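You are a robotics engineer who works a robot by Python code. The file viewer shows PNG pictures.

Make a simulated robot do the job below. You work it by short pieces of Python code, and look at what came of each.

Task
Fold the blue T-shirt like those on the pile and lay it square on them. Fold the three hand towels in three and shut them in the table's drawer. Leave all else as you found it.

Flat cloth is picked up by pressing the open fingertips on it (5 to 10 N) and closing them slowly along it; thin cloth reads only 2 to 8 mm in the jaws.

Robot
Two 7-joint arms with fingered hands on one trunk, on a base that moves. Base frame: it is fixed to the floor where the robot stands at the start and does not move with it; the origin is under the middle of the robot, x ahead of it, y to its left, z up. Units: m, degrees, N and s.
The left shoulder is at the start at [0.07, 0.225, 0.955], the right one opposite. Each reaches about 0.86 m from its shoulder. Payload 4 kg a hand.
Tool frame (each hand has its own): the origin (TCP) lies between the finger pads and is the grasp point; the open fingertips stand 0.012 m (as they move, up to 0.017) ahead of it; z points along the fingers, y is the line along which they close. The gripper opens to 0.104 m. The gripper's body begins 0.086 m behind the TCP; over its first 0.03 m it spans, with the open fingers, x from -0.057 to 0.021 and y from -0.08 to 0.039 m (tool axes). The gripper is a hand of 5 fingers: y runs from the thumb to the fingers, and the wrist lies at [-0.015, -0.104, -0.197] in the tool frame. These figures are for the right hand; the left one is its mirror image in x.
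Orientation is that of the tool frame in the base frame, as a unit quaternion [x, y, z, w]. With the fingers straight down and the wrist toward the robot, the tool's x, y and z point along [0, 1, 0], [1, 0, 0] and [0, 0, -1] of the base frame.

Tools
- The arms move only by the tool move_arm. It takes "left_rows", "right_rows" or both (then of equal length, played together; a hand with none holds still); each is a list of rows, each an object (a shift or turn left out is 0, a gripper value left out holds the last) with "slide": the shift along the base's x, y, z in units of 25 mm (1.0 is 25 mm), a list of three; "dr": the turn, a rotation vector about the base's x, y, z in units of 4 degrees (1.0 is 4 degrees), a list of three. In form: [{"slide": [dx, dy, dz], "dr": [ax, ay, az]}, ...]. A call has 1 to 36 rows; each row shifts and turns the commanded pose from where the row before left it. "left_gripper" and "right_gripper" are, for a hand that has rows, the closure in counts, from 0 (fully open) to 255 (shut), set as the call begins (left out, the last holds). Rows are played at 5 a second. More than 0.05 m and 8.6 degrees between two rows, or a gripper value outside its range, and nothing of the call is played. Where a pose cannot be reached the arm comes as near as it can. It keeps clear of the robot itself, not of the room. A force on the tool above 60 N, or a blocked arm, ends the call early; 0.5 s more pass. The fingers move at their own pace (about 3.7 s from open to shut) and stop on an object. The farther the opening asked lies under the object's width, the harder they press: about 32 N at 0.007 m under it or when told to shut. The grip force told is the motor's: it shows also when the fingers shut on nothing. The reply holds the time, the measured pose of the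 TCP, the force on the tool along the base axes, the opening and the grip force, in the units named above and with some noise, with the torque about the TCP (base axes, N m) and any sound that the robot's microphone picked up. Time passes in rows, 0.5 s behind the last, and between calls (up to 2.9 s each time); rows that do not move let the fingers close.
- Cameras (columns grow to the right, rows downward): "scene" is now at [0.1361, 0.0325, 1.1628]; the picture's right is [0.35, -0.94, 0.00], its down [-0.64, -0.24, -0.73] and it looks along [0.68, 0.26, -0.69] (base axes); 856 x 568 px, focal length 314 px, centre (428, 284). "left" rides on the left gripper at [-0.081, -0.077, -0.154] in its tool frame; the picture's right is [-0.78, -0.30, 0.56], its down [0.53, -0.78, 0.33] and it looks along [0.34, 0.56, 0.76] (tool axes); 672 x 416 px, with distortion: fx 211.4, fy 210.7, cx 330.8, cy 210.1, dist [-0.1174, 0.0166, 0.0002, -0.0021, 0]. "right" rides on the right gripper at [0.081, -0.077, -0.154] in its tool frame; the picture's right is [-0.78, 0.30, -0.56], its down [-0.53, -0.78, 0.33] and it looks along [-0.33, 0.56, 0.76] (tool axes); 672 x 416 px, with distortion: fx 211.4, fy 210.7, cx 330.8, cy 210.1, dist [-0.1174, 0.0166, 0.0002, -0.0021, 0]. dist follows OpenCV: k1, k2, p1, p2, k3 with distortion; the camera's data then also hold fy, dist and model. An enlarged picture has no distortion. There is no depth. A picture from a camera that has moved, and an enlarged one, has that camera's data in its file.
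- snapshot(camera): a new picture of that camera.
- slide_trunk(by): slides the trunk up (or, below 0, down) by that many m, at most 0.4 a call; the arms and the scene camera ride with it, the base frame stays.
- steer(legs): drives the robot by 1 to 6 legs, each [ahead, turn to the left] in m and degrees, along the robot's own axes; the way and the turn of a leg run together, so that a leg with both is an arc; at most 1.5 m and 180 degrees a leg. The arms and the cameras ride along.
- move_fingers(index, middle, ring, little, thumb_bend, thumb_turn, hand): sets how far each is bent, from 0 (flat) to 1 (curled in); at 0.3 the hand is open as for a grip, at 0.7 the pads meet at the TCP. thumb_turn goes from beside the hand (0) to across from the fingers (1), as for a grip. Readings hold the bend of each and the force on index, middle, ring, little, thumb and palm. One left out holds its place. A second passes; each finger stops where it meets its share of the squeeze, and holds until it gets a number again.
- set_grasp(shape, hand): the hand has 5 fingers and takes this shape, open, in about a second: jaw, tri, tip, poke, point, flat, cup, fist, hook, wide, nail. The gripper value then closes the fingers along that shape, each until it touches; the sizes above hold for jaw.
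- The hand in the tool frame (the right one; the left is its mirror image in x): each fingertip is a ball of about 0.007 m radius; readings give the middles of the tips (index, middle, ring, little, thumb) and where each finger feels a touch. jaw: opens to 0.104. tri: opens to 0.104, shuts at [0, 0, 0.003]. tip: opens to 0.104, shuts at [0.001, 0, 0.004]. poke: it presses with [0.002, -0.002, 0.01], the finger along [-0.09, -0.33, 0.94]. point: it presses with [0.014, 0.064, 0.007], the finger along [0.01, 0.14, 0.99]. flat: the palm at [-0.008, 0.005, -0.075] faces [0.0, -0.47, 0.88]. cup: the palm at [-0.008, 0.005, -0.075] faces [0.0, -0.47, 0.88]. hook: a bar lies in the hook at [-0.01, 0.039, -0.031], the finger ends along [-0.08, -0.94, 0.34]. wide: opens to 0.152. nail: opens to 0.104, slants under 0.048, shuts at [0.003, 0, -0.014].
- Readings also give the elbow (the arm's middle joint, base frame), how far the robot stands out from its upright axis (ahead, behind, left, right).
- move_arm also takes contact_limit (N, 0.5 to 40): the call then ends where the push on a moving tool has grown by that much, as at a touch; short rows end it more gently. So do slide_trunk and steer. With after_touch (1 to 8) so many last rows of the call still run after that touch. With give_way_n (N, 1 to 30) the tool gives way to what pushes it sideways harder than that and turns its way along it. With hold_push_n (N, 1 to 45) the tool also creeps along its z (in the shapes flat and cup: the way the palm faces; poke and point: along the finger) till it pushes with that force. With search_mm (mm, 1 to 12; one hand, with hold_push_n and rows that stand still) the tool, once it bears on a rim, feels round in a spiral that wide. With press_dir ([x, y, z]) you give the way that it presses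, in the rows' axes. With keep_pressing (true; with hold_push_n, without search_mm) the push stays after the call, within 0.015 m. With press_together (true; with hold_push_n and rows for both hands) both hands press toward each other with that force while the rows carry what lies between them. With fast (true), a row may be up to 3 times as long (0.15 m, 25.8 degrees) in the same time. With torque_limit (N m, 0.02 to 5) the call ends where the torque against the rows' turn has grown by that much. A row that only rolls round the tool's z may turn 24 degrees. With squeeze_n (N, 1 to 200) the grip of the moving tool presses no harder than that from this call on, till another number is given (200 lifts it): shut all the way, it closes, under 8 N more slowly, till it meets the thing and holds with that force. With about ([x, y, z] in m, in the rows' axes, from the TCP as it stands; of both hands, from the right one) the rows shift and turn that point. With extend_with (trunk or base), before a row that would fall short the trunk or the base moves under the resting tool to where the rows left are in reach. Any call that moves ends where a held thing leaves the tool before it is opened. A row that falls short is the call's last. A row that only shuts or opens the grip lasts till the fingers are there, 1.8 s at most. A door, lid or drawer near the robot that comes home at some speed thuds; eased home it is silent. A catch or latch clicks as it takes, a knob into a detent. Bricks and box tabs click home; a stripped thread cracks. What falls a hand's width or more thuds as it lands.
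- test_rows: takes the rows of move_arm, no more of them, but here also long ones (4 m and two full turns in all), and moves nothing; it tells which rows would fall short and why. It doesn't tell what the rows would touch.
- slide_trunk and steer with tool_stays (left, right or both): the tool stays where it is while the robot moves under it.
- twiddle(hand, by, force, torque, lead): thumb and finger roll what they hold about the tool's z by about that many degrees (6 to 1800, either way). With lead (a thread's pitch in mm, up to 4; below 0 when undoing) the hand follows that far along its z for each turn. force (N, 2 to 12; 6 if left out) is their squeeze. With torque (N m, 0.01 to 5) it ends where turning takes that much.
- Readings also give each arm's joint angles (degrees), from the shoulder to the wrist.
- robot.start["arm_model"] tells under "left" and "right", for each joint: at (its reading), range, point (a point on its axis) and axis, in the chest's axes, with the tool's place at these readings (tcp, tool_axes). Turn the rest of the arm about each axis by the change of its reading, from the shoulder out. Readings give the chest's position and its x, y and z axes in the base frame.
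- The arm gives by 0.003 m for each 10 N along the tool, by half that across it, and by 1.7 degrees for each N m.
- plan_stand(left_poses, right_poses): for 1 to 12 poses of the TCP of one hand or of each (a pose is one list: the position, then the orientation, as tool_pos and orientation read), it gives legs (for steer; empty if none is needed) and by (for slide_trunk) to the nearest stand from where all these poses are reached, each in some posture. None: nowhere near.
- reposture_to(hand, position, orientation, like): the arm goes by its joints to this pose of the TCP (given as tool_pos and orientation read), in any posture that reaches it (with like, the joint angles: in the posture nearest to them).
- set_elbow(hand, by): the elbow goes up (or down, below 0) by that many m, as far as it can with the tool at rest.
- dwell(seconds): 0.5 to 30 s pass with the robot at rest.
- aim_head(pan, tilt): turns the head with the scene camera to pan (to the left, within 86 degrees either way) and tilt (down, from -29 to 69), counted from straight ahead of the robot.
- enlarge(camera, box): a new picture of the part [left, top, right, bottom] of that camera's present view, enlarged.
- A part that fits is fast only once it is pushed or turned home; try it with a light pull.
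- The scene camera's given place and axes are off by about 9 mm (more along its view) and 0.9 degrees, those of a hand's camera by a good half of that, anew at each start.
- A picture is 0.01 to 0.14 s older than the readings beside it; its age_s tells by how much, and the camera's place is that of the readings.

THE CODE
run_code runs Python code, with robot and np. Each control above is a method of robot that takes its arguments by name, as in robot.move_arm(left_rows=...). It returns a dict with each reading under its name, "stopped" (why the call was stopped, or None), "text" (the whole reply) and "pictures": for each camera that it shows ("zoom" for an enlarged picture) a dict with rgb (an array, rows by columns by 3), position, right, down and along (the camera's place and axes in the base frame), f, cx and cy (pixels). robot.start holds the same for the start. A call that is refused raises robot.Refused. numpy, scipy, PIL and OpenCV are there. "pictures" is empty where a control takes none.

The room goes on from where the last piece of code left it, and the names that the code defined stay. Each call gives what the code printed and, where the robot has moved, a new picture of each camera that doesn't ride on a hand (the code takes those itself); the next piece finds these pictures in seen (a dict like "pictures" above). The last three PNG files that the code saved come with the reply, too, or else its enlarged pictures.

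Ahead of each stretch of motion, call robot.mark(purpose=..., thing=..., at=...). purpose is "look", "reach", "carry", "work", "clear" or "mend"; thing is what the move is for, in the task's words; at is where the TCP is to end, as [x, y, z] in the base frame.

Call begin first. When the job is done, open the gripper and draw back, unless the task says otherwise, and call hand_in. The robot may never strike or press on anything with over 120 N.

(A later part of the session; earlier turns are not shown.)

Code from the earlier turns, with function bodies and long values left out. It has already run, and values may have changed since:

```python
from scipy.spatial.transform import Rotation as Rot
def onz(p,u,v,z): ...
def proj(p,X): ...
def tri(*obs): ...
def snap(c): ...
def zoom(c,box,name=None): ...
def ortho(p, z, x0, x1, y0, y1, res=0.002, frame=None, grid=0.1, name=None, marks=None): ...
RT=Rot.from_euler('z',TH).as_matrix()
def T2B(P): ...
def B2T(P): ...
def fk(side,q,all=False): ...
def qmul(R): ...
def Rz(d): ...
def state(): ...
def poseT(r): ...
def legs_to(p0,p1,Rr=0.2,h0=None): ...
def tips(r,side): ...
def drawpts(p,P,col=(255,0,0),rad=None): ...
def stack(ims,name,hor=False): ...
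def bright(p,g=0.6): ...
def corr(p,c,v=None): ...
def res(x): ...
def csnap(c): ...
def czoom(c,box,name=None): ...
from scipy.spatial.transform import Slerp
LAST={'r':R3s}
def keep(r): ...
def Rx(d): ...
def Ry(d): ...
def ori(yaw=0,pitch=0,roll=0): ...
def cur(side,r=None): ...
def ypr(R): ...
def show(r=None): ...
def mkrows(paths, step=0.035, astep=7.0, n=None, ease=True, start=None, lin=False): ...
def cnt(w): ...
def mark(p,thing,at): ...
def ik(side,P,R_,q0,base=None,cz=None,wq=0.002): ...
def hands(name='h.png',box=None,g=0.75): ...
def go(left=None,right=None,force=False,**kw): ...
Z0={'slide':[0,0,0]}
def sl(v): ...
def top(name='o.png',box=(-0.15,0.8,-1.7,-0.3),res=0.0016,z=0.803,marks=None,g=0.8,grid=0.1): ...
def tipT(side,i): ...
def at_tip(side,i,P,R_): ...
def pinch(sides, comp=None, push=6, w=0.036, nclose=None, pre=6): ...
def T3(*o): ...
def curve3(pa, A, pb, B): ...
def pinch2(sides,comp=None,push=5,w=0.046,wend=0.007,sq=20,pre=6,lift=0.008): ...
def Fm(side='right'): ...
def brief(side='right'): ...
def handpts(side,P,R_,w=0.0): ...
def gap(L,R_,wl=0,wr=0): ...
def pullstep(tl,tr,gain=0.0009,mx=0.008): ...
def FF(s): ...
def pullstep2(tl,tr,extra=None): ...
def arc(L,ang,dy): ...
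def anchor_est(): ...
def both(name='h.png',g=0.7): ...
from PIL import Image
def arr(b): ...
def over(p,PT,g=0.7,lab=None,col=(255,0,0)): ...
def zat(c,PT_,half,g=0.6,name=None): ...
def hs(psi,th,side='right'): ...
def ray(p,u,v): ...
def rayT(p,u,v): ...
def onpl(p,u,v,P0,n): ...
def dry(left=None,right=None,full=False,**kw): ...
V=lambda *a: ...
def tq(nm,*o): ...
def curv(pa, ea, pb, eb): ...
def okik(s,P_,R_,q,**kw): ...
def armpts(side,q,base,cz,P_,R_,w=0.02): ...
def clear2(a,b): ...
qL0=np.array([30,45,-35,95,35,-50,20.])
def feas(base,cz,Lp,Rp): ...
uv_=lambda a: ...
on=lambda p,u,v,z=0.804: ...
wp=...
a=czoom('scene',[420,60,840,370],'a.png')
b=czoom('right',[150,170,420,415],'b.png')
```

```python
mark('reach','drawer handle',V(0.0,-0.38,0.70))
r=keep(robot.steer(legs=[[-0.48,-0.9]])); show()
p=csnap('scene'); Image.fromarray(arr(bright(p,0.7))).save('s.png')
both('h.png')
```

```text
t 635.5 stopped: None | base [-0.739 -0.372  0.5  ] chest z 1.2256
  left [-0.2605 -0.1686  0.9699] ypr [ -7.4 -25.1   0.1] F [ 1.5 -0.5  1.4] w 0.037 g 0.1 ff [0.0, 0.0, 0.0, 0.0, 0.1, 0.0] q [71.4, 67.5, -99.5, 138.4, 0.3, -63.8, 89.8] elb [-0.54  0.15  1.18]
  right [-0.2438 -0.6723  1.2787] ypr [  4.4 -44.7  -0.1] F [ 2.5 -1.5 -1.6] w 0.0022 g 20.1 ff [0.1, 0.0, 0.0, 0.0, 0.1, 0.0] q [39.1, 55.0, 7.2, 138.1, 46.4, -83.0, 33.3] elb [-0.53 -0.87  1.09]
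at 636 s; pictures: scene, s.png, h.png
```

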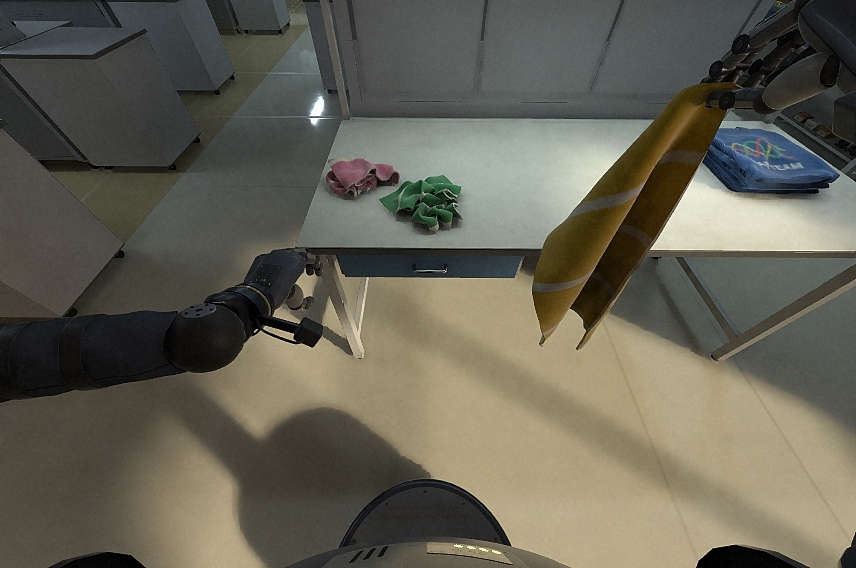

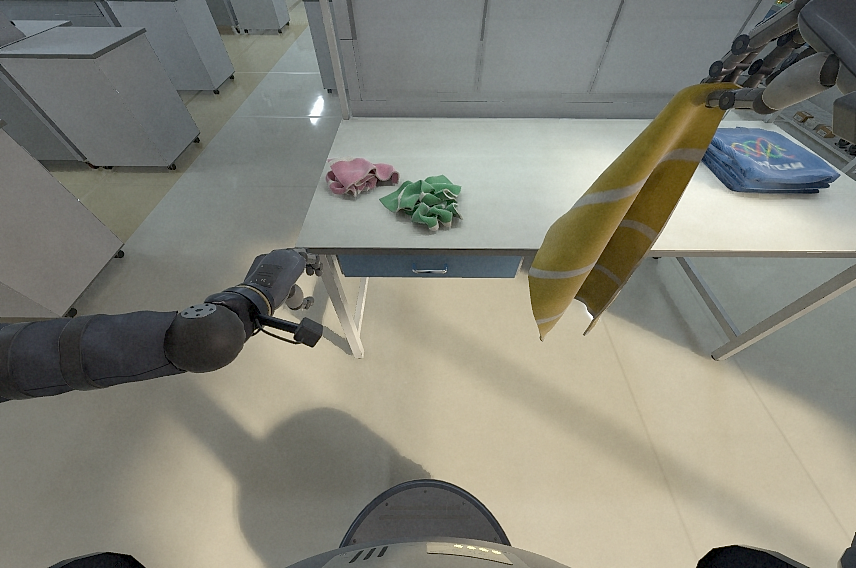

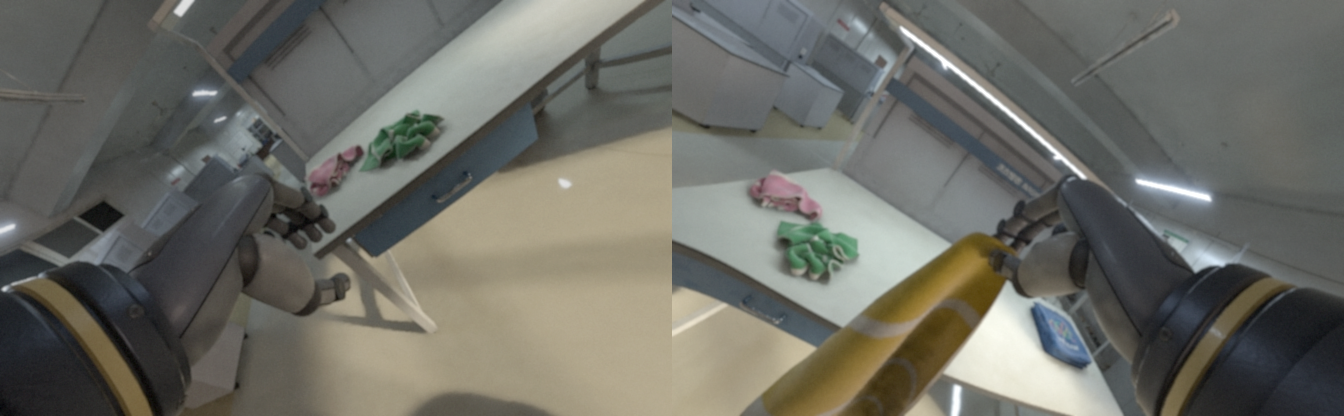

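```python
a=zat('scene',V(0.0,-0.36,0.70),72,0.55,'a.png'); b=zat('left',V(0.0,-0.36,0.70),85,0.6,'b.png'); c=zat('right',V(0.0,-0.38,0.70),45,0.6,'c.png')
```

```text
at 641 s; pictures: a.png, b.png, c.png
```

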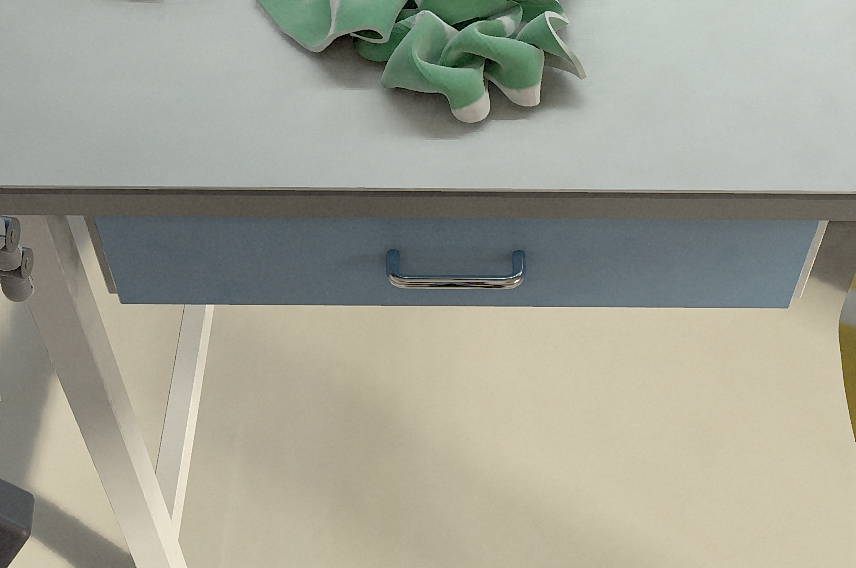

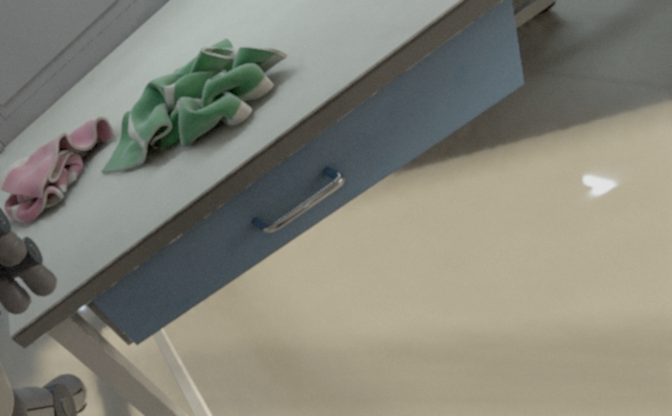

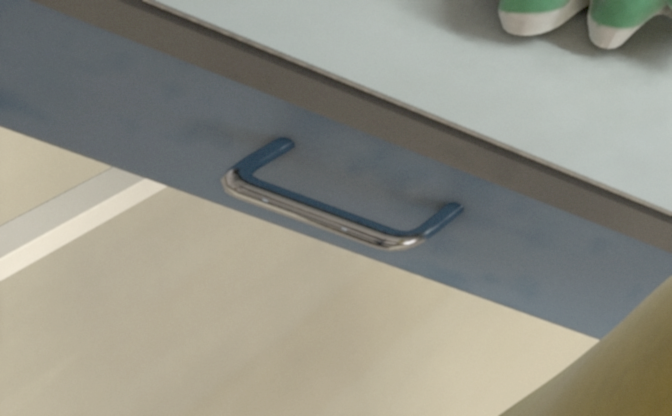

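```python
G=V(0,-0.38,0.7)
tq('postL',(a,393,254),(b,256,222),(c,287,145))
tq('postR',(a,519,255),(b,328,172),(c,457,210))
tq('bendL',(a,397,281),(b,268,230),(c,235,183))
tq('bendR',(a,513,283),(b,340,181),(c,408,243))
tq('botL',(a,121,303),(b,135,343))
tq('botR',(a,790,308),(b,524,85))
tq('Gc',(a,585,78),(b,287,53))
print(fk('left',np.array(LAST['r']['left_joint angles']),all=True)[2][:2])
qL=np.array(LAST['r']['left_joint angles'])
for cz in (1.12,1.07,1.02,0.97):
  for pitch in (-60,-70,-80):
    for yaw in (0,-15,-30):
        print(cz,pitch,yaw,[okik('left',V(x,-0.378,0.70),ori(yaw,pitch),qL0,cz=cz)[:2] for x in (0.0,-0.16,-0.33)])
```

```text
postL [ 0.029 -0.333  0.696] [0.0017 0.0029 0.0012] d=0.055
postR [ 0.028 -0.43   0.697] [0.0018 0.0032 0.0014] d=0.057
bendL [ 0.004 -0.335  0.695] [0.0009 0.0006 0.0003] d=0.045
bendR [ 0.002 -0.425  0.696] [0.0018 0.002  0.0014] d=0.046
botL [ 0.018 -0.116  0.651] [0.0004 0.0004] d=0.269
botR [ 0.029 -0.653  0.632] [0.0018 0.0018] d=0.283
Gc [ 0.09  -0.473  0.821] [0.0009 0.0009] d=0.177
[[6.98000000e-02 1.54900000e-01 1.00000000e-04]
 [6.97980846e-02 2.24900000e-01 1.00267142e-04]]
1.12 -60 0 [(False, [47, -16, -78, 7, -84, -52, 150]), (np.True_, [32, 10, -85, 70, -70, -73, 116]), (np.True_, [16, 17, -91, 90, -81, -88, 106])]
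1.12 -60 -15 [(np.True_, [40, -10, -33, 20, 29, 38, -11]), (np.True_, [1, -6, -22, 75, 18, 21, -22]), (np.True_, [-26, -2, -27, 96, 16, 27, -28])]
1.12 -60 -30 [(False, [48, -7, -51, 7, 20, 45, 16]), (np.True_, [10, 10, -37, 74, 20, 21, -5]), (np.True_, [-18, 14, -34, 97, 17, 23, -15])]
1.12 -70 0 [(False, [46, -15, -86, 7, -82, -58, 155]), (np.True_, [4, -14, -22, 58, 25, 47, -35]), (np.True_, [20, 13, -98, 81, -86, -96, 114])]
1.12 -70 -15 [(False, [43, -15, 2, 7, -12, 52, -3]), (np.True_, [6, -2, -30, 64, 22, 39, -21]), (np.True_, [-20, 3, -33, 86, 19, 44, -27])]
1.12 -70 -30 [(False, [45, -8, -36, 7, 9, 51, 13]), (np.True_, [13, 9, -41, 63, 20, 39, -4]), (np.True_, [-13, 15, -39, 88, 18, 40, -15])]
1.12 -80 0 [(False, [43, -15, -50, 7, -124, -61, 158]), (np.True_, [12, -12, -28, 42, 26, 66, -30]), (np.True_, [-16, -7, -32, 69, 20, 67, -35])]
1.12 -80 -15 [(False, [42, -13, -24, 7, 14, 57, -5]), (np.True_, [13, -3, -35, 48, 22, 59, -17]), (np.True_, [-14, 3, -37, 75, 18, 60, -25])]
1.12 -80 -30 [(False, [44, -8, -36, 7, 12, 57, 11]), (np.True_, [18, 5, -44, 47, 19, 59, -1]), (np.True_, [-8, 13, -43, 76, 17, 57, -12])]
1.07 -60 0 [(np.True_, [50, -2, -87, 40, -60, -57, 129]), (np.True_, [30, 13, -78, 82, -70, -70, 106]), (np.True_, [15, 19, -86, 101, -82, -85, 97])]
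1.07 -60 -15 [(np.True_, [52, 6, -92, 45, -71, -47, 143]), (np.True_, [30, 21, -77, 86, -75, -54, 114]), (np.True_, [-30, -4, -26, 106, 11, 18, -27])]
1.07 -60 -30 [(np.True_, [40, 4, -46, 40, 22, 26, 9]), (np.True_, [8, 10, -33, 85, 18, 11, -5]), (np.True_, [-21, 13, -31, 108, 13, 14, -14])]
1.07 -70 0 [(np.False_, [50, -14, -110, 13, -56, -64, 151]), (np.True_, [35, 11, -88, 72, -75, -80, 117]), (np.True_, [19, 17, -94, 93, -88, -93, 105])]
1.07 -70 -15 [(np.True_, [38, -8, -33, 27, 28, 44, -11]), (np.True_, [2, -3, -26, 77, 19, 29, -22]), (np.True_, [-24, 1, -31, 98, 17, 35, -28])]
1.07 -70 -30 [(np.False_, [46, -5, -48, 14, 21, 51, 13]), (np.True_, [10, 11, -37, 76, 20, 29, -5]), (np.True_, [-17, 15, -36, 100, 17, 31, -16])]
1.07 -80 0 [(False, [46, -16, -76, 7, -96, -66, 156]), (np.True_, [5, -12, -25, 60, 23, 54, -34]), (np.True_, [-21, -7, -32, 83, 18, 58, -38])]
1.07 -80 -15 [(False, [44, -14, -13, 7, 3, 61, -4]), (np.True_, [7, -1, -32, 65, 21, 47, -20]), (np.True_, [-18, 4, -35, 88, 18, 51, -27])]
1.07 -80 -30 [(False, [46, -8, -42, 7, 18, 61, 12]), (np.True_, [14, 9, -41, 64, 20, 47, -4]), (np.True_, [-12, 15, -41, 90, 17, 47, -14])]
1.02 -60 0 [(np.True_, [48, 3, -76, 54, -61, -55, 115]), (np.True_, [28, 14, -71, 91, -68, -67, 95]), (np.True_, [13, 19, -82, 111, -81, -82, 88])]
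1.02 -60 -15 [(np.True_, [49, 11, -77, 59, -70, -40, 127]), (np.True_, [25, 21, -65, 95, -71, -47, 100]), (np.True_, [12, 29, -79, 116, -81, -64, 94])]
1.02 -60 -30 [(np.True_, [38, 7, -43, 55, 23, 15, 7]), (np.True_, [7, 10, -30, 95, 14, 1, -2]), (np.True_, [-23, 11, -30, 118, 9, 4, -11])]
1.02 -70 0 [(np.True_, [52, 0, -90, 43, -64, -65, 131]), (np.True_, [33, 14, -82, 84, -75, -76, 108]), (np.True_, [18, 19, -90, 103, -89, -89, 96])]
1.02 -70 -15 [(np.True_, [55, 7, -95, 48, -74, -56, 146]), (np.True_, [35, 23, -83, 88, -80, -62, 119]), (np.True_, [-28, -1, -29, 108, 13, 26, -29])]
1.02 -70 -30 [(np.True_, [39, 4, -44, 43, 22, 34, 8]), (np.True_, [8, 11, -34, 87, 19, 19, -6]), (np.True_, [-20, 15, -34, 110, 16, 22, -15])]
1.02 -80 0 [(np.False_, [52, -13, -110, 16, -59, -73, 151]), (np.True_, [38, 12, -91, 74, -80, -86, 118]), (np.True_, [-25, -8, -32, 95, 16, 50, -41])]
1.02 -80 -15 [(np.True_, [39, -8, -34, 28, 27, 52, -10]), (np.True_, [4, -2, -28, 78, 20, 37, -22]), (np.True_, [-22, 4, -34, 100, 16, 42, -28])]
1.02 -80 -30 [(np.False_, [46, -5, -46, 16, 22, 59, 12]), (np.True_, [11, 11, -38, 77, 20, 37, -5]), (np.True_, [-15, 16, -38, 101, 17, 38, -15])]
0.97 -60 0 [(np.True_, [46, 5, -66, 65, -59, -52, 102]), (np.True_, [26, 13, -64, 99, -65, -65, 84]), (np.True_, [11, 18, -78, 119, -80, -80, 78])]
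0.97 -60 -15 [(np.True_, [43, 11, -59, 68, -67, -31, 107]), (np.True_, [-3, -13, -18, 103, -7, -8, -7]), (np.True_, [7, 28, -71, 125, -76, -59, 82])]
0.97 -60 -30 [(np.True_, [37, 8, -39, 65, 22, 6, 6]), (np.True_, [8, 9, -29, 103, 9, -8, 3]), (np.True_, [-23, 10, -29, 127, 3, -5, -6])]
0.97 -70 0 [(np.True_, [52, 5, -81, 56, -66, -62, 120]), (np.True_, [32, 15, -75, 93, -74, -72, 98]), (np.True_, [17, 20, -85, 112, -88, -85, 87])]
0.97 -70 -15 [(np.True_, [54, 12, -84, 60, -74, -50, 134]), (np.True_, [32, 24, -73, 97, -77, -55, 109]), (np.True_, [-31, -4, -29, 118, 9, 17, -27])]
0.97 -70 -30 [(np.True_, [37, 7, -40, 56, 23, 23, 6]), (np.True_, [7, 10, -30, 96, 17, 10, -5]), (np.True_, [-21, 13, -31, 120, 12, 12, -14])]
0.97 -80 0 [(np.True_, [55, 0, -94, 43, -68, -72, 134]), (np.True_, [38, 15, -85, 84, -81, -81, 109]), (np.True_, [22, 19, -92, 105, -95, -92, 94])]
0.97 -80 -15 [(np.True_, [33, -6, -28, 48, 25, 38, -15]), (np.True_, [40, 23, -87, 88, -85, -69, 122]), (np.True_, [-25, 2, -32, 110, 14, 33, -29])]
0.97 -80 -30 [(np.True_, [40, 3, -42, 43, 22, 42, 7]), (np.True_, [10, 11, -35, 88, 20, 27, -6]), (np.True_, [-17, 16, -35, 112, 16, 29, -16])]
at 641 s; pictures: none, as the robot has not moved
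```

```python
for pitch in (-65,-70,-75,-80):
    H=handpts('left',V(0.004,-0.393,0.697),ori(-12,pitch),0.04)
    Hp,Hr=(H if isinstance(H,tuple) else (H[:,:3],H[:,3]))
    d=np.hypot(np.maximum(0,-Hp[:,0]),np.maximum(0,0.775-Hp[:,2]))-Hr
    print(pitch,d.min().round(4),[okik('left',V(x,-0.393,0.697),ori(-12,pitch),qL0,cz=1.04)[:2] for x in (0.004,-0.33)])
qR=np.array(LAST['r']['right_joint angles'])
print(okik('right',*cur('right'),qR,cz=1.04))
for yaw in (40,60,80):
    for pitch in (-45,-65):
        print(yaw,pitch,okik('right',V(-0.25,-0.60,1.29),ori(yaw,pitch),qR,cz=1.04),okik('right',V(-0.22,-0.45,1.29),ori(yaw,pitch),qR,cz=1.04))
```

```text
-65 0.017 [(np.True_, [53, 3, -93, 43, -69, -53, 141]), (np.True_, [18, 24, -88, 106, -86, -75, 101])]
-70 0.018 [(np.True_, [54, -1, -102, 35, -69, -60, 150]), (np.True_, [-27, -4, -30, 101, 15, 32, -33])]
-75 0.0197 [(np.True_, [54, -8, -112, 20, -66, -65, 160]), (np.True_, [-24, -2, -33, 97, 16, 40, -32])]
-80 0.0223 [(False, [48, -14, -75, 7, -109, -63, 168]), (np.True_, [-21, 0, -35, 92, 17, 47, -32])]
(np.True_, [90, 43, -12, 113, 50, -105, 25], 0.0)
40 -45 (np.True_, [87, 36, -3, 101, 76, -95, 10], 0.0) (np.True_, [90, 19, -17, 103, 59, -91, 20], 0.0)
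40 -65 (np.True_, [70, 38, 5, 114, 74, -73, 10], 0.0) (np.True_, [77, 23, -14, 116, 50, -70, 23], 0.0)
60 -45 (np.True_, [88, 29, 4, 87, 88, -100, -5], 0.0) (np.True_, [88, 16, -9, 91, 76, -89, 2], 0.0)
60 -65 (np.True_, [73, 28, 13, 99, 91, -82, -6], 0.0) (np.True_, [74, 17, -5, 104, 75, -69, 1], 0.0)
80 -45 (np.False_, [92, 22, 10, 69, 95, -111, -17], 0.0) (np.True_, [90, 9, 0, 75, 87, -97, -15], 0.0)
80 -65 (np.True_, [79, 20, 18, 81, 101, -96, -16], 0.0) (np.True_, [77, 8, 5, 87, 90, -81, -16], 0.0)
at 641 s; pictures: none, as the robot has not moved
```

```python
mark('reach','drawer handle',V(0.004,-0.393,0.697))
r=keep(robot.slide_trunk(by=-0.186,tool_stays='right')); show()
RH=ori(-12,-68)
Lw=[(V(-0.17,-0.31,0.735),ori(-11,-52)),(V(-0.055,-0.393,0.70),RH)]
Rw=[(V(-0.25,-0.64,1.29),ori(32,-53)),(V(-0.25,-0.60,1.30),ori(60,-60))]
print(dry(left=Lw+[(V(0.004,-0.393,0.697),RH),(V(-0.33,-0.393,0.697),RH)],right=Rw+[Rw[-1]]*2))
r=go(left=Lw,right=Rw,lg=cnt(0.04),step=0.03,astep=6)
b=zat('left',V(0.0,-0.385,0.70),80,0.6,'b.png'); a=zat('scene',V(0.0,-0.385,0.70),35,0.55,'a.png')
```

```text
t 644.3 stopped: None | base [-0.739 -0.372  0.5  ] chest z 1.0391
  left [-0.2618 -0.1683  0.7851] ypr [ -7.4 -25.2   0.1] F [ 2.  -1.   2.8] w 0.037 g 0.1 ff [0.0, 0.0, 0.0, 0.0, 0.0, 0.0] q [71.4, 67.6, -99.2, 138.6, 0.5, -63.8, 89.7] elb [-0.54  0.15  0.99]
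  right [-0.2453 -0.6719  1.2797] ypr [  4.4 -44.7  -0.1] F [ 1.8 -0.5 -2.5] w 0.0022 g 19.9 ff [0.0, 0.1, 0.1, 0.0, 0.0, 0.0] q [91.9, 48.0, -16.8, 112.6, 53.6, -100.4, 28.3] elb [-0.44 -0.83  1.07]
(33, 'every row is in reach')
t 647.7 stopped: None | base [-0.739 -0.372  0.5  ] chest z 1.0399
  left [-0.055  -0.3936  0.6996] ypr [-11.8 -67.7  -0.2] F [ 2.2 -1.3  2.1] w 0.0403 g 0.0 ff [0.0, 0.1, 0.0, 0.1, 0.1, 0.0] q [53.4, 9.1, -100.5, 60.3, -62.8, -65.5, 133.5] elb [-0.41 -0.11  0.84]
  right [-0.2503 -0.6008  1.2996] ypr [ 59.9 -60.   -0.1] F [ 2.5 -2.3 -4.1] w 0.0022 g 20.1 ff [0.0, 0.0, 0.1, 0.0, 0.0, 0.0] q [77.9, 33.8, 5.6, 94.2, 94.4, -82.2, -6.0] elb [-0.4  -0.78  1.  ]
   ["left joints allow a turn about the tool's z of: [130.0, -100.0]", "right joints allow a turn about the tool's z of: [200.0, -90.0]"]
at 649 s; pictures: scene, b.png, a.png
```

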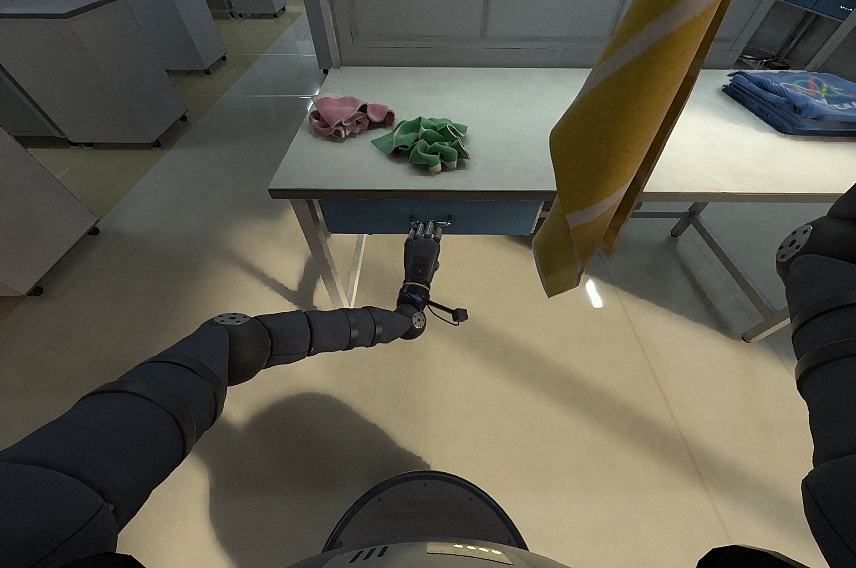

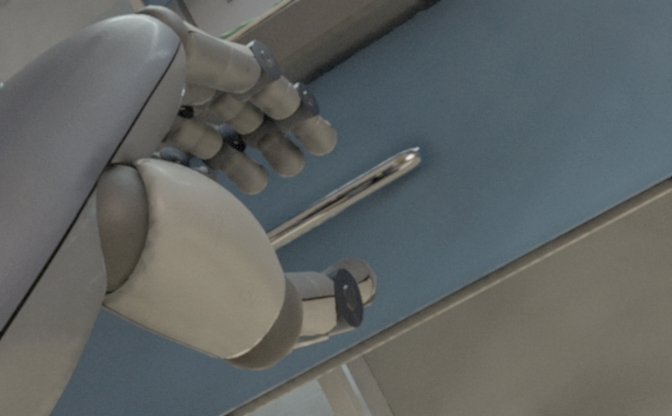

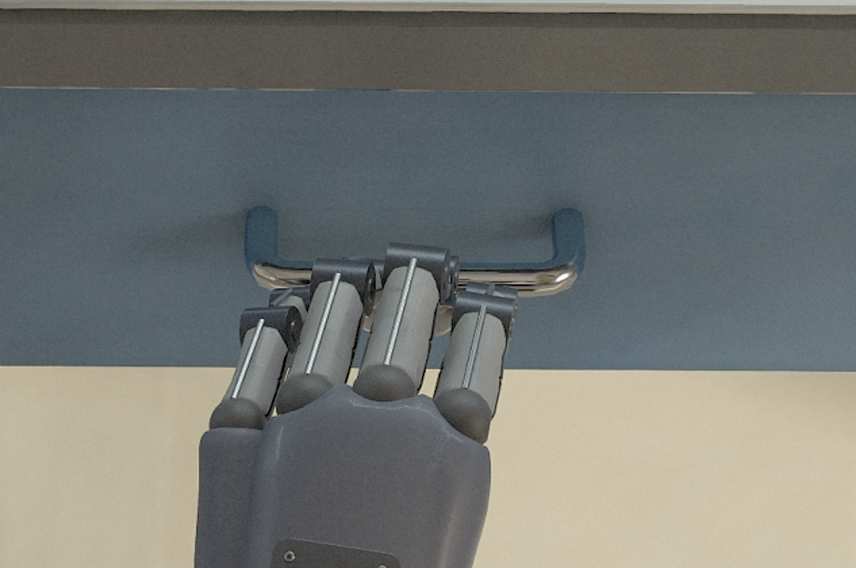

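```python
curv(b,[(290,231),(330,207),(370,184)],a,[(270,276),(420,277),(560,279)])
print(onpl(a,262,213,(0,0,0.697),(0,0,1)),onpl(a,568,215,(0,0,0.697),(0,0,1)),onpl(a,420,277,(0,0,0.697),(0,0,1)))
print(B2T(tips(LAST['r'],'left')).round(4))
```

```text
(290, 231) [ 0.0064 -0.3568  0.6964] 0.0001
   (330, 207) [ 0.0063 -0.3801  0.6966] 0.0001
   (370, 184) [ 0.0061 -0.4026  0.6964] 0.0001
[ 0.03572574 -0.33173614  0.697     ] [ 0.03550908 -0.42909988  0.697     ] [ 0.00576104 -0.38179501  0.697     ]
[[-0.0433 -0.4026  0.723 ]
 [-0.0398 -0.3862  0.7233]
 [-0.0388 -0.3688  0.725 ]
 [-0.0467 -0.3526  0.7306]
 [-0.0623 -0.3906  0.673 ]]
at 649 s; pictures: none, as the robot has not moved
```

```python
r=go(left=[(V(0.009,-0.395,0.6955),RH)],step=0.018,quiet=True)
r=keep(robot.move_arm(left_rows=[Z0]*7,left_gripper=255,squeeze_n=30)); show()
print(B2T(tips(r,'left')).round(4))
b=zat('left',V(0.0,-0.385,0.70),70,0.6,'b.png')
```

```text
t 656.3 stopped: None | base [-0.739 -0.372  0.5  ] chest z 1.0399
  left [ 0.0113 -0.3938  0.6932] ypr [-12.4 -67.9   0.6] F [ 8.9 -1.8  2.2] w 0.0 g 30.4 ff [16.9, 0.0, 0.0, 3.7, 27.7, 0.0] q [55.0, -2.4, -101.2, 32.7, -67.8, -56.7, 149.5] elb [-0.4  -0.18  0.85]
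  right [-0.2486 -0.6007  1.2991] ypr [ 59.6 -59.9   0.2] F [ 3.3 -1.3 -2.4] w 0.0022 g 20.7 ff [0.0, 0.1, 0.0, 0.0, 0.1, 0.1] q [77.9, 33.8, 5.5, 94.2, 94.3, -82.2, -6.0] elb [-0.4  -0.78  1.  ]
   ["left joints allow a turn about the tool's z of: [120.0, -50.0]"]
[[ 0.0152 -0.4008  0.6979]
 [ 0.0139 -0.383   0.6906]
 [ 0.0166 -0.3678  0.6927]
 [ 0.0123 -0.3499  0.7031]
 [ 0.0102 -0.3948  0.6906]]
at 657 s; pictures: scene, b.png
```

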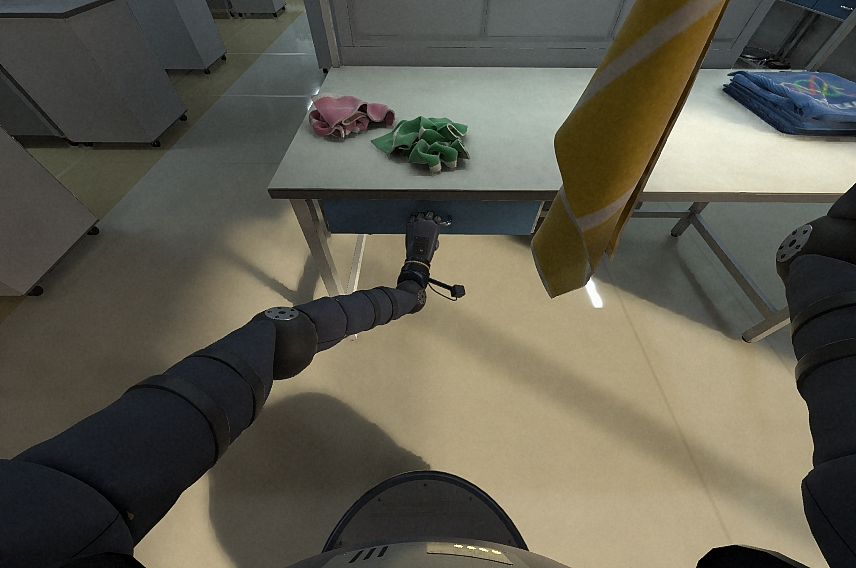

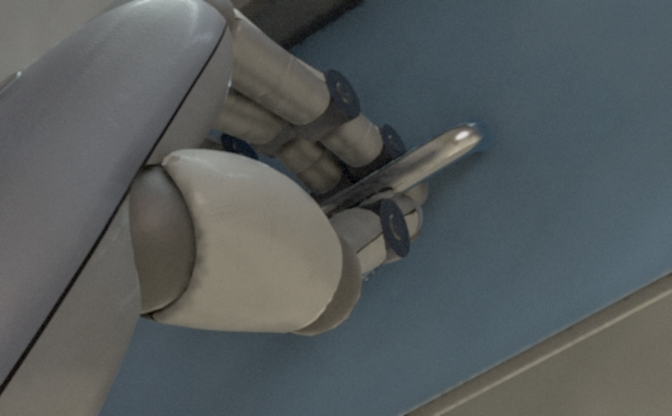

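```python
mark('work','drawer',V(-0.32,-0.394,0.695))
rows=[sl([-d,0,0]) for d in [0.003,0.005,0.008,0.012]+[0.015]*11+[0.01,0.007]]
r=keep(robot.move_arm(left_rows=rows,give_way_n=10)); show()
```

```text
t 660.6 stopped: None | base [-0.739 -0.372  0.6  ] chest z 1.0399
  left [-0.1968 -0.3929  0.6929] ypr [-13.1 -68.1   1.1] F [14.1  1.7  0.7] w 0.0 g 29.9 ff [19.7, 0.1, 0.0, 2.7, 28.0, 0.0] q [41.9, 18.9, -99.4, 87.6, -70.1, -78.0, 116.7] elb [-0.46 -0.05  0.8 ]
  right [-0.2483 -0.6002  1.2988] ypr [ 59.6 -59.9   0.2] F [ 3.3 -1.5 -2.7] w 0.0022 g 19.9 ff [0.0, 0.0, 0.0, 0.0, 0.0, 0.0] q [77.9, 33.8, 5.5, 94.2, 94.3, -82.2, -6.0] elb [-0.4  -0.78  1.  ]
   ["left joints allow a turn about the tool's z of: [200.0, -110.0]"]
at 661 s; pictures: scene
```

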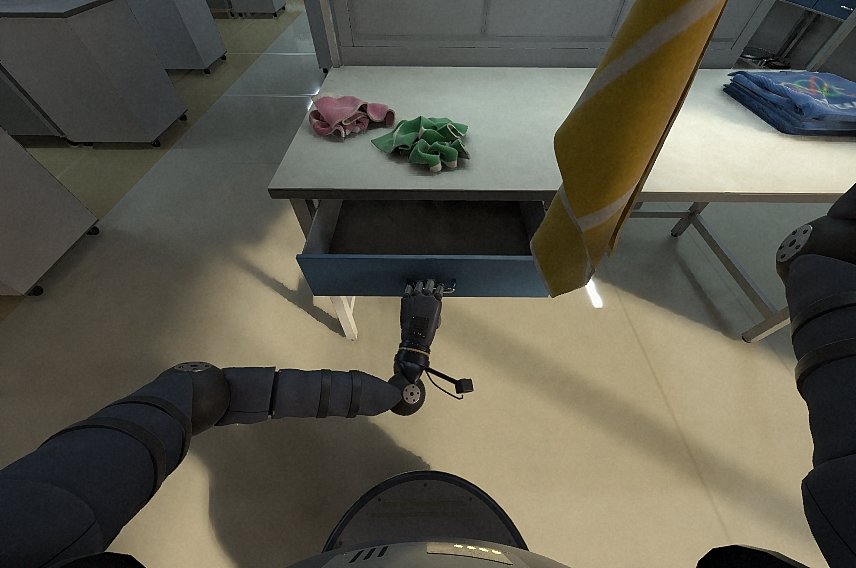

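```python
rows=[sl([-0.01,0,0])]*13
print(robot.test_rows(left_rows=rows)['text'])
r=keep(robot.move_arm(left_rows=rows,contact_limit=14)); show()
a=zat('scene',V(-0.12,-0.385,0.70),125,0.5,'a.png')
```

```text
every row is in reach
left fingertips at the last pose, as now bent (base frame): [[0.347, -0.102, 0.7], [0.339, -0.086, 0.694], [0.337, -0.069, 0.696], [0.326, -0.054, 0.706], [0.34, -0.097, 0.695]]
t 666.3 stopped: None | base [-0.739 -0.372  0.6  ] chest z 1.0395
  left [-0.3264 -0.3924  0.6928] ypr [-13.1 -68.1   1.1] F [13.3  2.1  1.8] w 0.0 g 30.0 ff [19.9, 0.1, 0.0, 2.8, 28.3, 0.1] q [32.4, 21.6, -105.6, 101.9, -79.1, -90.1, 106.0] elb [-0.51 -0.04  0.77]
  right [-0.2485 -0.6001  1.2989] ypr [ 59.6 -59.9   0.2] F [ 3.8 -0.8 -2.8] w 0.0022 g 20.1 ff [0.1, 0.1, 0.0, 0.1, 0.0, 0.1] q [77.9, 33.8, 5.5, 94.1, 94.3, -82.2, -6.0] elb [-0.4  -0.78  1.  ]
   ["left joints allow a turn about the tool's z of: [170.0, -120.0]"]
at 666 s; pictures: scene, a.png
```

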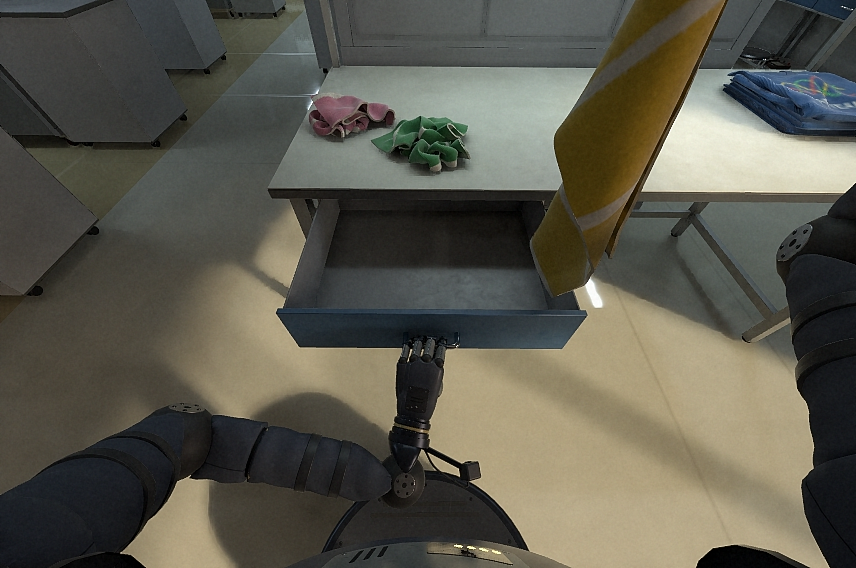

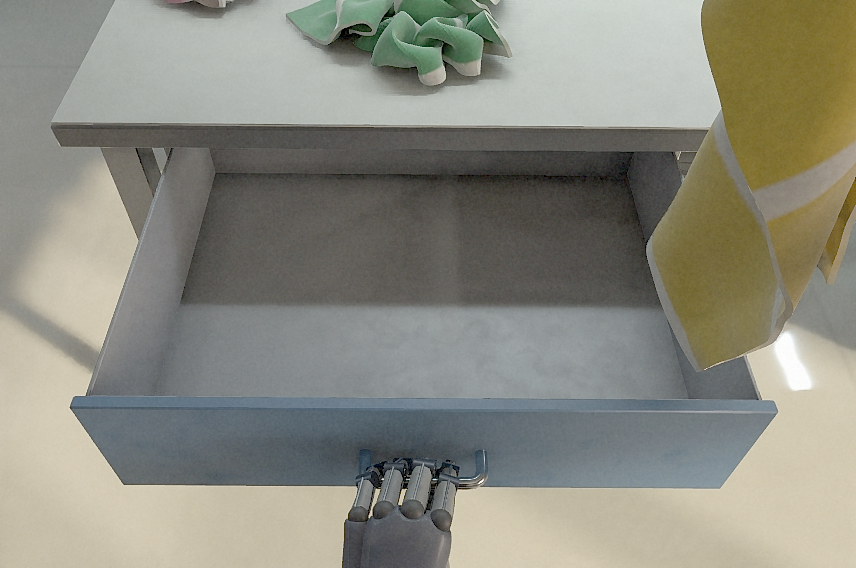

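```python
for q in [(70,407),(777,412),(123,484),(722,488)]: print('front',onpl(a,*q,(-0.303,0,0),(1,0,0)).round(4))
zt=onpl(a,70,407,(-0.303,0,0),(1,0,0))[2]
print('front inner top',on(a,75,397,zt),on(a,773,401,zt))
for z in (0.75,0.74,0.73):
    print(z,'side top',on(a,93,392,z),on(a,172,152,z),on(a,758,398,z),on(a,677,155,z))
for z in (0.655,0.645,0.635):
    print(z,'floor',on(a,157,394,z),on(a,215,174,z),on(a,628,179,z),on(a,689,397,z))
b=csnap('right'); Image.fromarray(arr(bright(b,0.7))).save('b.png')
c=czoom('scene',[430,0,800,320]); Image.fromarray(arr(bright(c,0.55))).save('c.png')
```

```text
front [-0.303  -0.1056  0.7592]
front [-0.303  -0.6544  0.7558]
front [-0.303  -0.1048  0.6279]
front [-0.303  -0.6573  0.6236]
front inner top [-0.2938 -0.1068  0.7592] [-0.2951 -0.6523  0.7592]
0.75 side top [-0.283  -0.1145  0.75  ] [ 0.0222 -0.1138  0.75  ] [-0.2863 -0.6467  0.75  ] [ 0.0219 -0.651   0.75  ]
0.74 side top [-0.2763 -0.1092  0.74  ] [ 0.0352 -0.1085  0.74  ] [-0.2797 -0.6525  0.74  ] [ 0.0349 -0.6569  0.74  ]
0.73 side top [-0.2697 -0.1039  0.73  ] [ 0.0483 -0.1031  0.73  ] [-0.2732 -0.6583  0.73  ] [ 0.048  -0.6628  0.73  ]
0.655 floor [-0.2221 -0.1255  0.655 ] [ 0.1032 -0.125   0.655 ] [ 0.0979 -0.6357  0.655 ] [-0.2232 -0.6357  0.655 ]
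0.645 floor [-0.2155 -0.1213  0.645 ] [ 0.1154 -0.1208  0.645 ] [ 0.1101 -0.6404  0.645 ] [-0.2166 -0.6404  0.645 ]
0.635 floor [-0.2089 -0.117   0.635 ] [ 0.1277 -0.1165  0.635 ] [ 0.1223 -0.645   0.635 ] [-0.21  -0.645  0.635]
at 666 s; pictures: b.png, c.png
```

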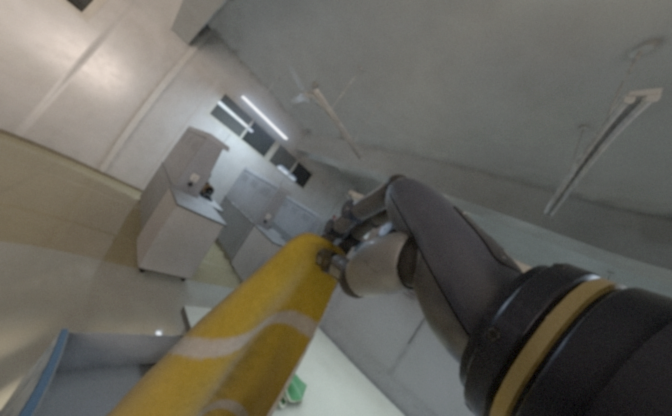

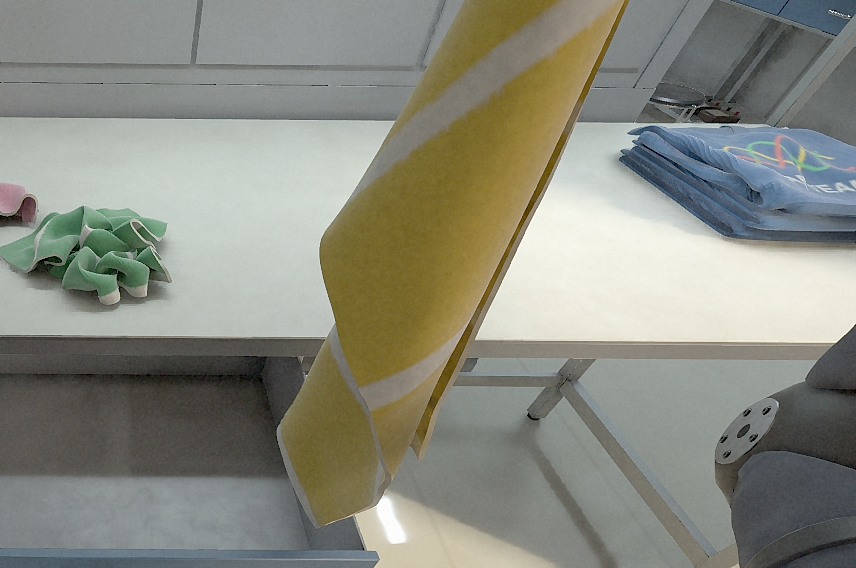

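```python
pL,RL=cur('left')
def mid(Ra,Rb,t): return Slerp([0,1],Rot.from_matrix(np.array([Ra,Rb])))(t).as_matrix()
HL=hs(-70,-10,'left')
Lw=[(pL+V(-0.03,0,0.0),RL),(V(-0.365,-0.37,0.80),mid(RL,HL,0.15)),(V(-0.30,-0.36,0.94),mid(RL,HL,0.6)),(V(-0.21,-0.40,1.03),HL)]
print(dry(left=Lw,step=0.035))
print(okik('left',*Lw[-1],np.array(LAST['r']['left_joint angles'])))
print(B2T(csnap('scene')['position']))
```

```text
(17, "left hand would fall short: row 6, 7, 8, 9, 10, 11, 12, 13, 14, 15, 16 (row 6: the arm would meet the robot's body; short by 0.004 m and 1.0 degrees; another posture of the arm reaches the last pose; with extend_with the robot loo")
(np.True_, [55, 30, -50, 129, 17, -64, 130], 0.0)
[-0.59904508 -0.36924298  1.22728677]
at 666 s; pictures: scene
```

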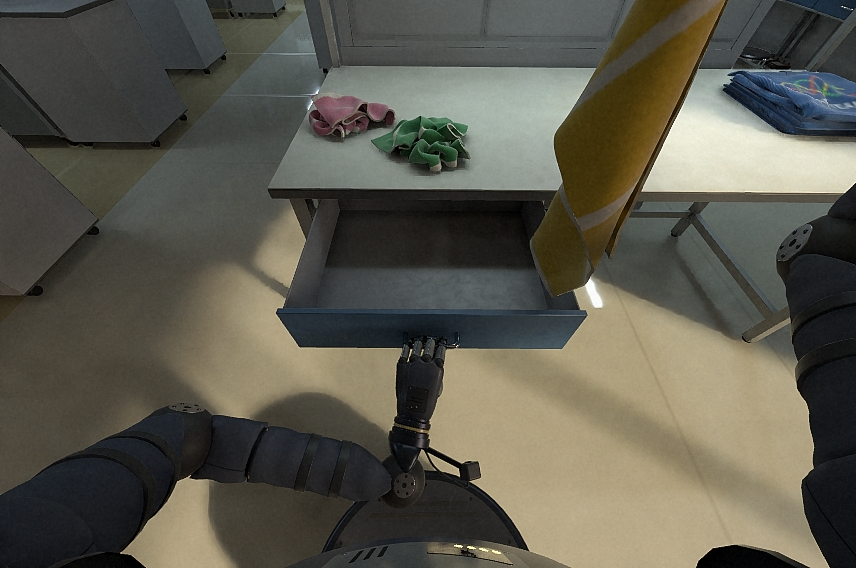

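```python
for nm,Lw in {
 'a':[(pL+V(-0.028,0,0.0),RL),(V(-0.35,-0.38,0.79),ori(-45,-65)),(V(-0.28,-0.38,0.92),mid(ori(-55,-70),HL,0.45)),(V(-0.21,-0.40,1.03),HL)],
 'b':[(pL+V(-0.028,0,0.0),ori(-20,-68)),(V(-0.345,-0.37,0.79),ori(-50,-65)),(V(-0.26,-0.37,0.90),mid(ori(-60,-70),HL,0.4)),(V(-0.21,-0.40,1.03),HL)]}.items():
    print(nm,dry(left=Lw,step=0.035))
    rows=mkrows({'left':Lw},0.035)
    p_,R_=cur('left'); out=[]
    for q in rows['left_rows']:
        p_=p_+RT.T@np.array(q['slide'])*0.025; R_=Rot.from_rotvec(RT.T@np.radians(4*np.array(q['dr']))).as_matrix()@R_
        Hp,Hr=handpts('left',p_,R_,0.04)
        d=np.hypot(np.maximum(0,np.maximum(-0.304-Hp[:,0],Hp[:,0]+0.29)),np.maximum(0,Hp[:,2]-0.76))-Hr
        db=np.hypot(Hp[:,0]+0.332,Hp[:,2]-0.6965)-Hr-0.004
        out.append((round(d.min(),3),round(db.min(),3)))
    print(np.array(out).T)
```

```text
a (20, 'every row is in reach')
[[0.015 0.021 0.016 0.011 0.017 0.038 0.048 0.054 0.067 0.086 0.107 0.123
  0.137 0.152 0.169 0.185 0.201 0.217 0.23  0.235]
 [0.01  0.011 0.023 0.02  0.033 0.053 0.074 0.095 0.118 0.143 0.156 0.167
  0.184 0.203 0.222 0.241 0.258 0.275 0.289 0.296]]
b (20, 'every row is in reach')
[[0.008 0.018 0.013 0.007 0.014 0.039 0.041 0.045 0.059 0.08  0.086 0.1
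  0.118 0.137 0.156 0.175 0.194 0.213 0.229 0.235]
 [0.009 0.01  0.02  0.017 0.031 0.053 0.073 0.094 0.113 0.119 0.128 0.143
  0.164 0.185 0.207 0.229 0.251 0.272 0.288 0.296]]
at 666 s; pictures: scene
```

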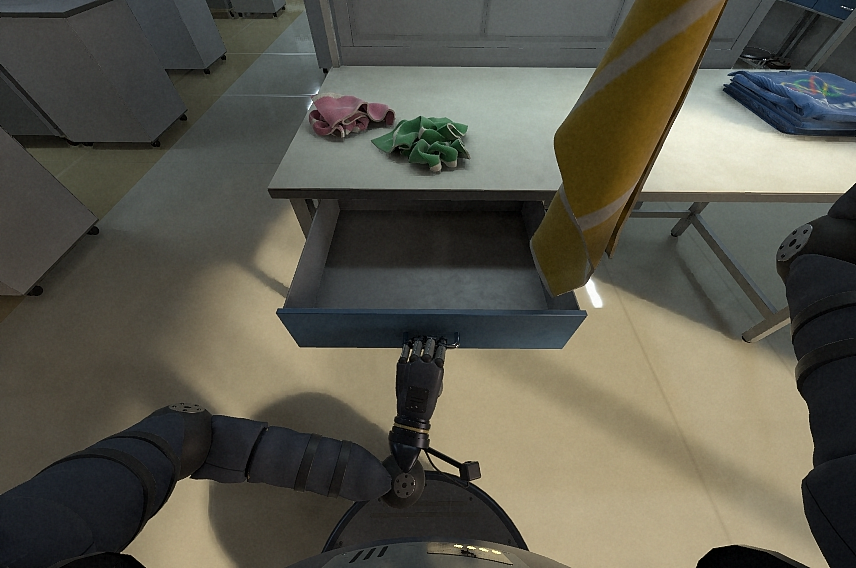

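```python
mark('clear','drawer handle',pL+V(-0.03,0,0))
r=keep(robot.move_arm(left_rows=[Z0]*3+[sl([0.002,0,0.001])]+[Z0]*3,left_gripper=cnt(0.04)))
print(r['left_width'],r['stopped'])
pL,RL=cur('left')
Lw=[(pL+V(-0.034,0,0.0),RL),(V(-0.36,-0.38,0.79),ori(-45,-65)),(V(-0.28,-0.38,0.92),mid(ori(-55,-70),HL,0.45)),(V(-0.21,-0.40,1.03),HL)]
mark('reach','yellow hand towel',Lw[-1][0])
r=go(left=Lw,step=0.033)
b=csnap('left'); Image.fromarray(arr(bright(b,0.7))).save('b.png')
```

```text
0.0417 None
t 674.4 stopped: None | base [-0.739 -0.372  0.5  ] chest z 1.04
  left [-0.2072 -0.4002  1.0307] ypr [ 19.8  -0.1 -80.5] F [ 1.3 -0.2 -0.3] w 0.0417 g 0.1 ff [0.1, 0.0, 0.0, 0.0, 0.1, 0.1] q [73.6, 38.4, -70.5, 127.7, 14.6, -57.3, 151.0] elb [-0.41  0.05  0.97]
  right [-0.2502 -0.6004  1.2996] ypr [ 59.8 -59.9   0. ] F [ 4.2 -2.1 -3. ] w 0.0022 g 19.9 ff [0.0, 0.0, 0.0, 0.1, 0.1, 0.0] q [77.8, 33.8, 5.5, 94.2, 94.3, -82.2, -6.0] elb [-0.4  -0.78  1.  ]
   ["left joints allow a turn about the tool's z of: [70.0, -90.0]"]
at 674 s; pictures: scene, b.png
```

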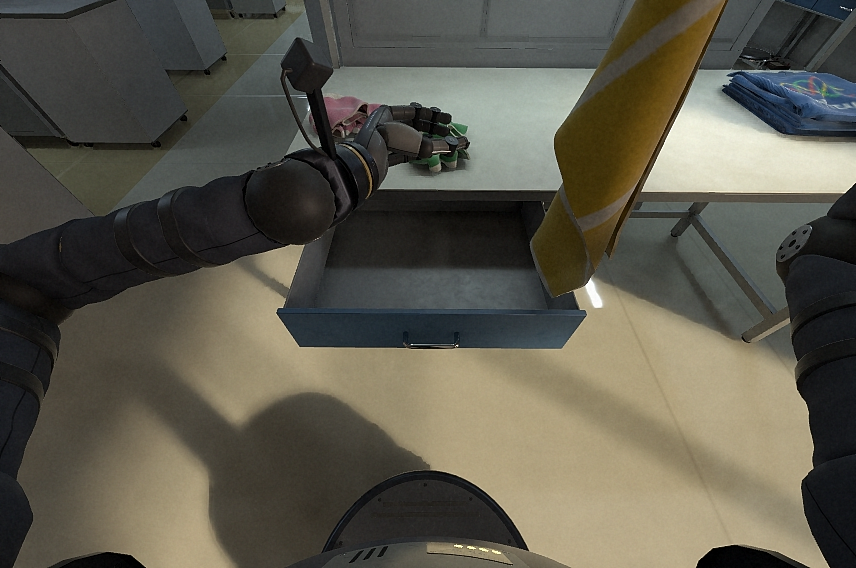

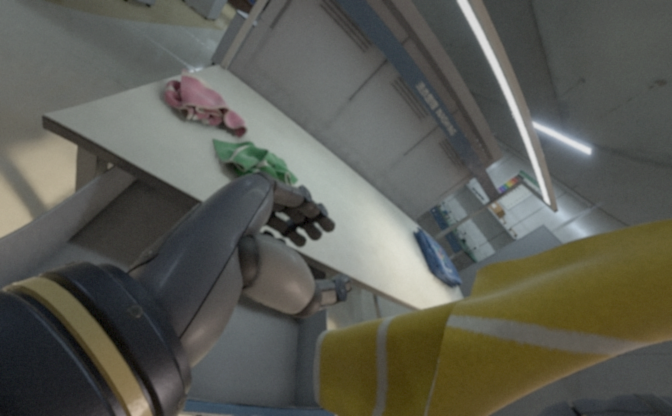

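```python
show()
b=czoom('left',[300,200,660,415]); Image.fromarray(arr(bright(b,0.55))).save('b.png')
c=czoom('scene',[430,0,800,320]); Image.fromarray(arr(bright(c,0.55))).save('c.png')
d=czoom('left',[410,230,540,340]); Image.fromarray(arr(bright(d,0.5))).save('d.png')
```

```text
t 674.4 stopped: None | base [-0.739 -0.372  0.5  ] chest z 1.04
  left [-0.2072 -0.4002  1.0307] ypr [ 19.8  -0.1 -80.5] F [ 1.3 -0.2 -0.3] w 0.0417 g 0.1 ff [0.1, 0.0, 0.0, 0.0, 0.1, 0.1] q [73.6, 38.4, -70.5, 127.7, 14.6, -57.3, 151.0] elb [-0.41  0.05  0.97]
  right [-0.2502 -0.6004  1.2996] ypr [ 59.8 -59.9   0. ] F [ 4.2 -2.1 -3. ] w 0.0022 g 19.9 ff [0.0, 0.0, 0.0, 0.1, 0.1, 0.0] q [77.8, 33.8, 5.5, 94.2, 94.3, -82.2, -6.0] elb [-0.4  -0.78  1.  ]
   ["left joints allow a turn about the tool's z of: [70.0, -90.0]"]
at 674 s; pictures: b.png, c.png, d.png
```

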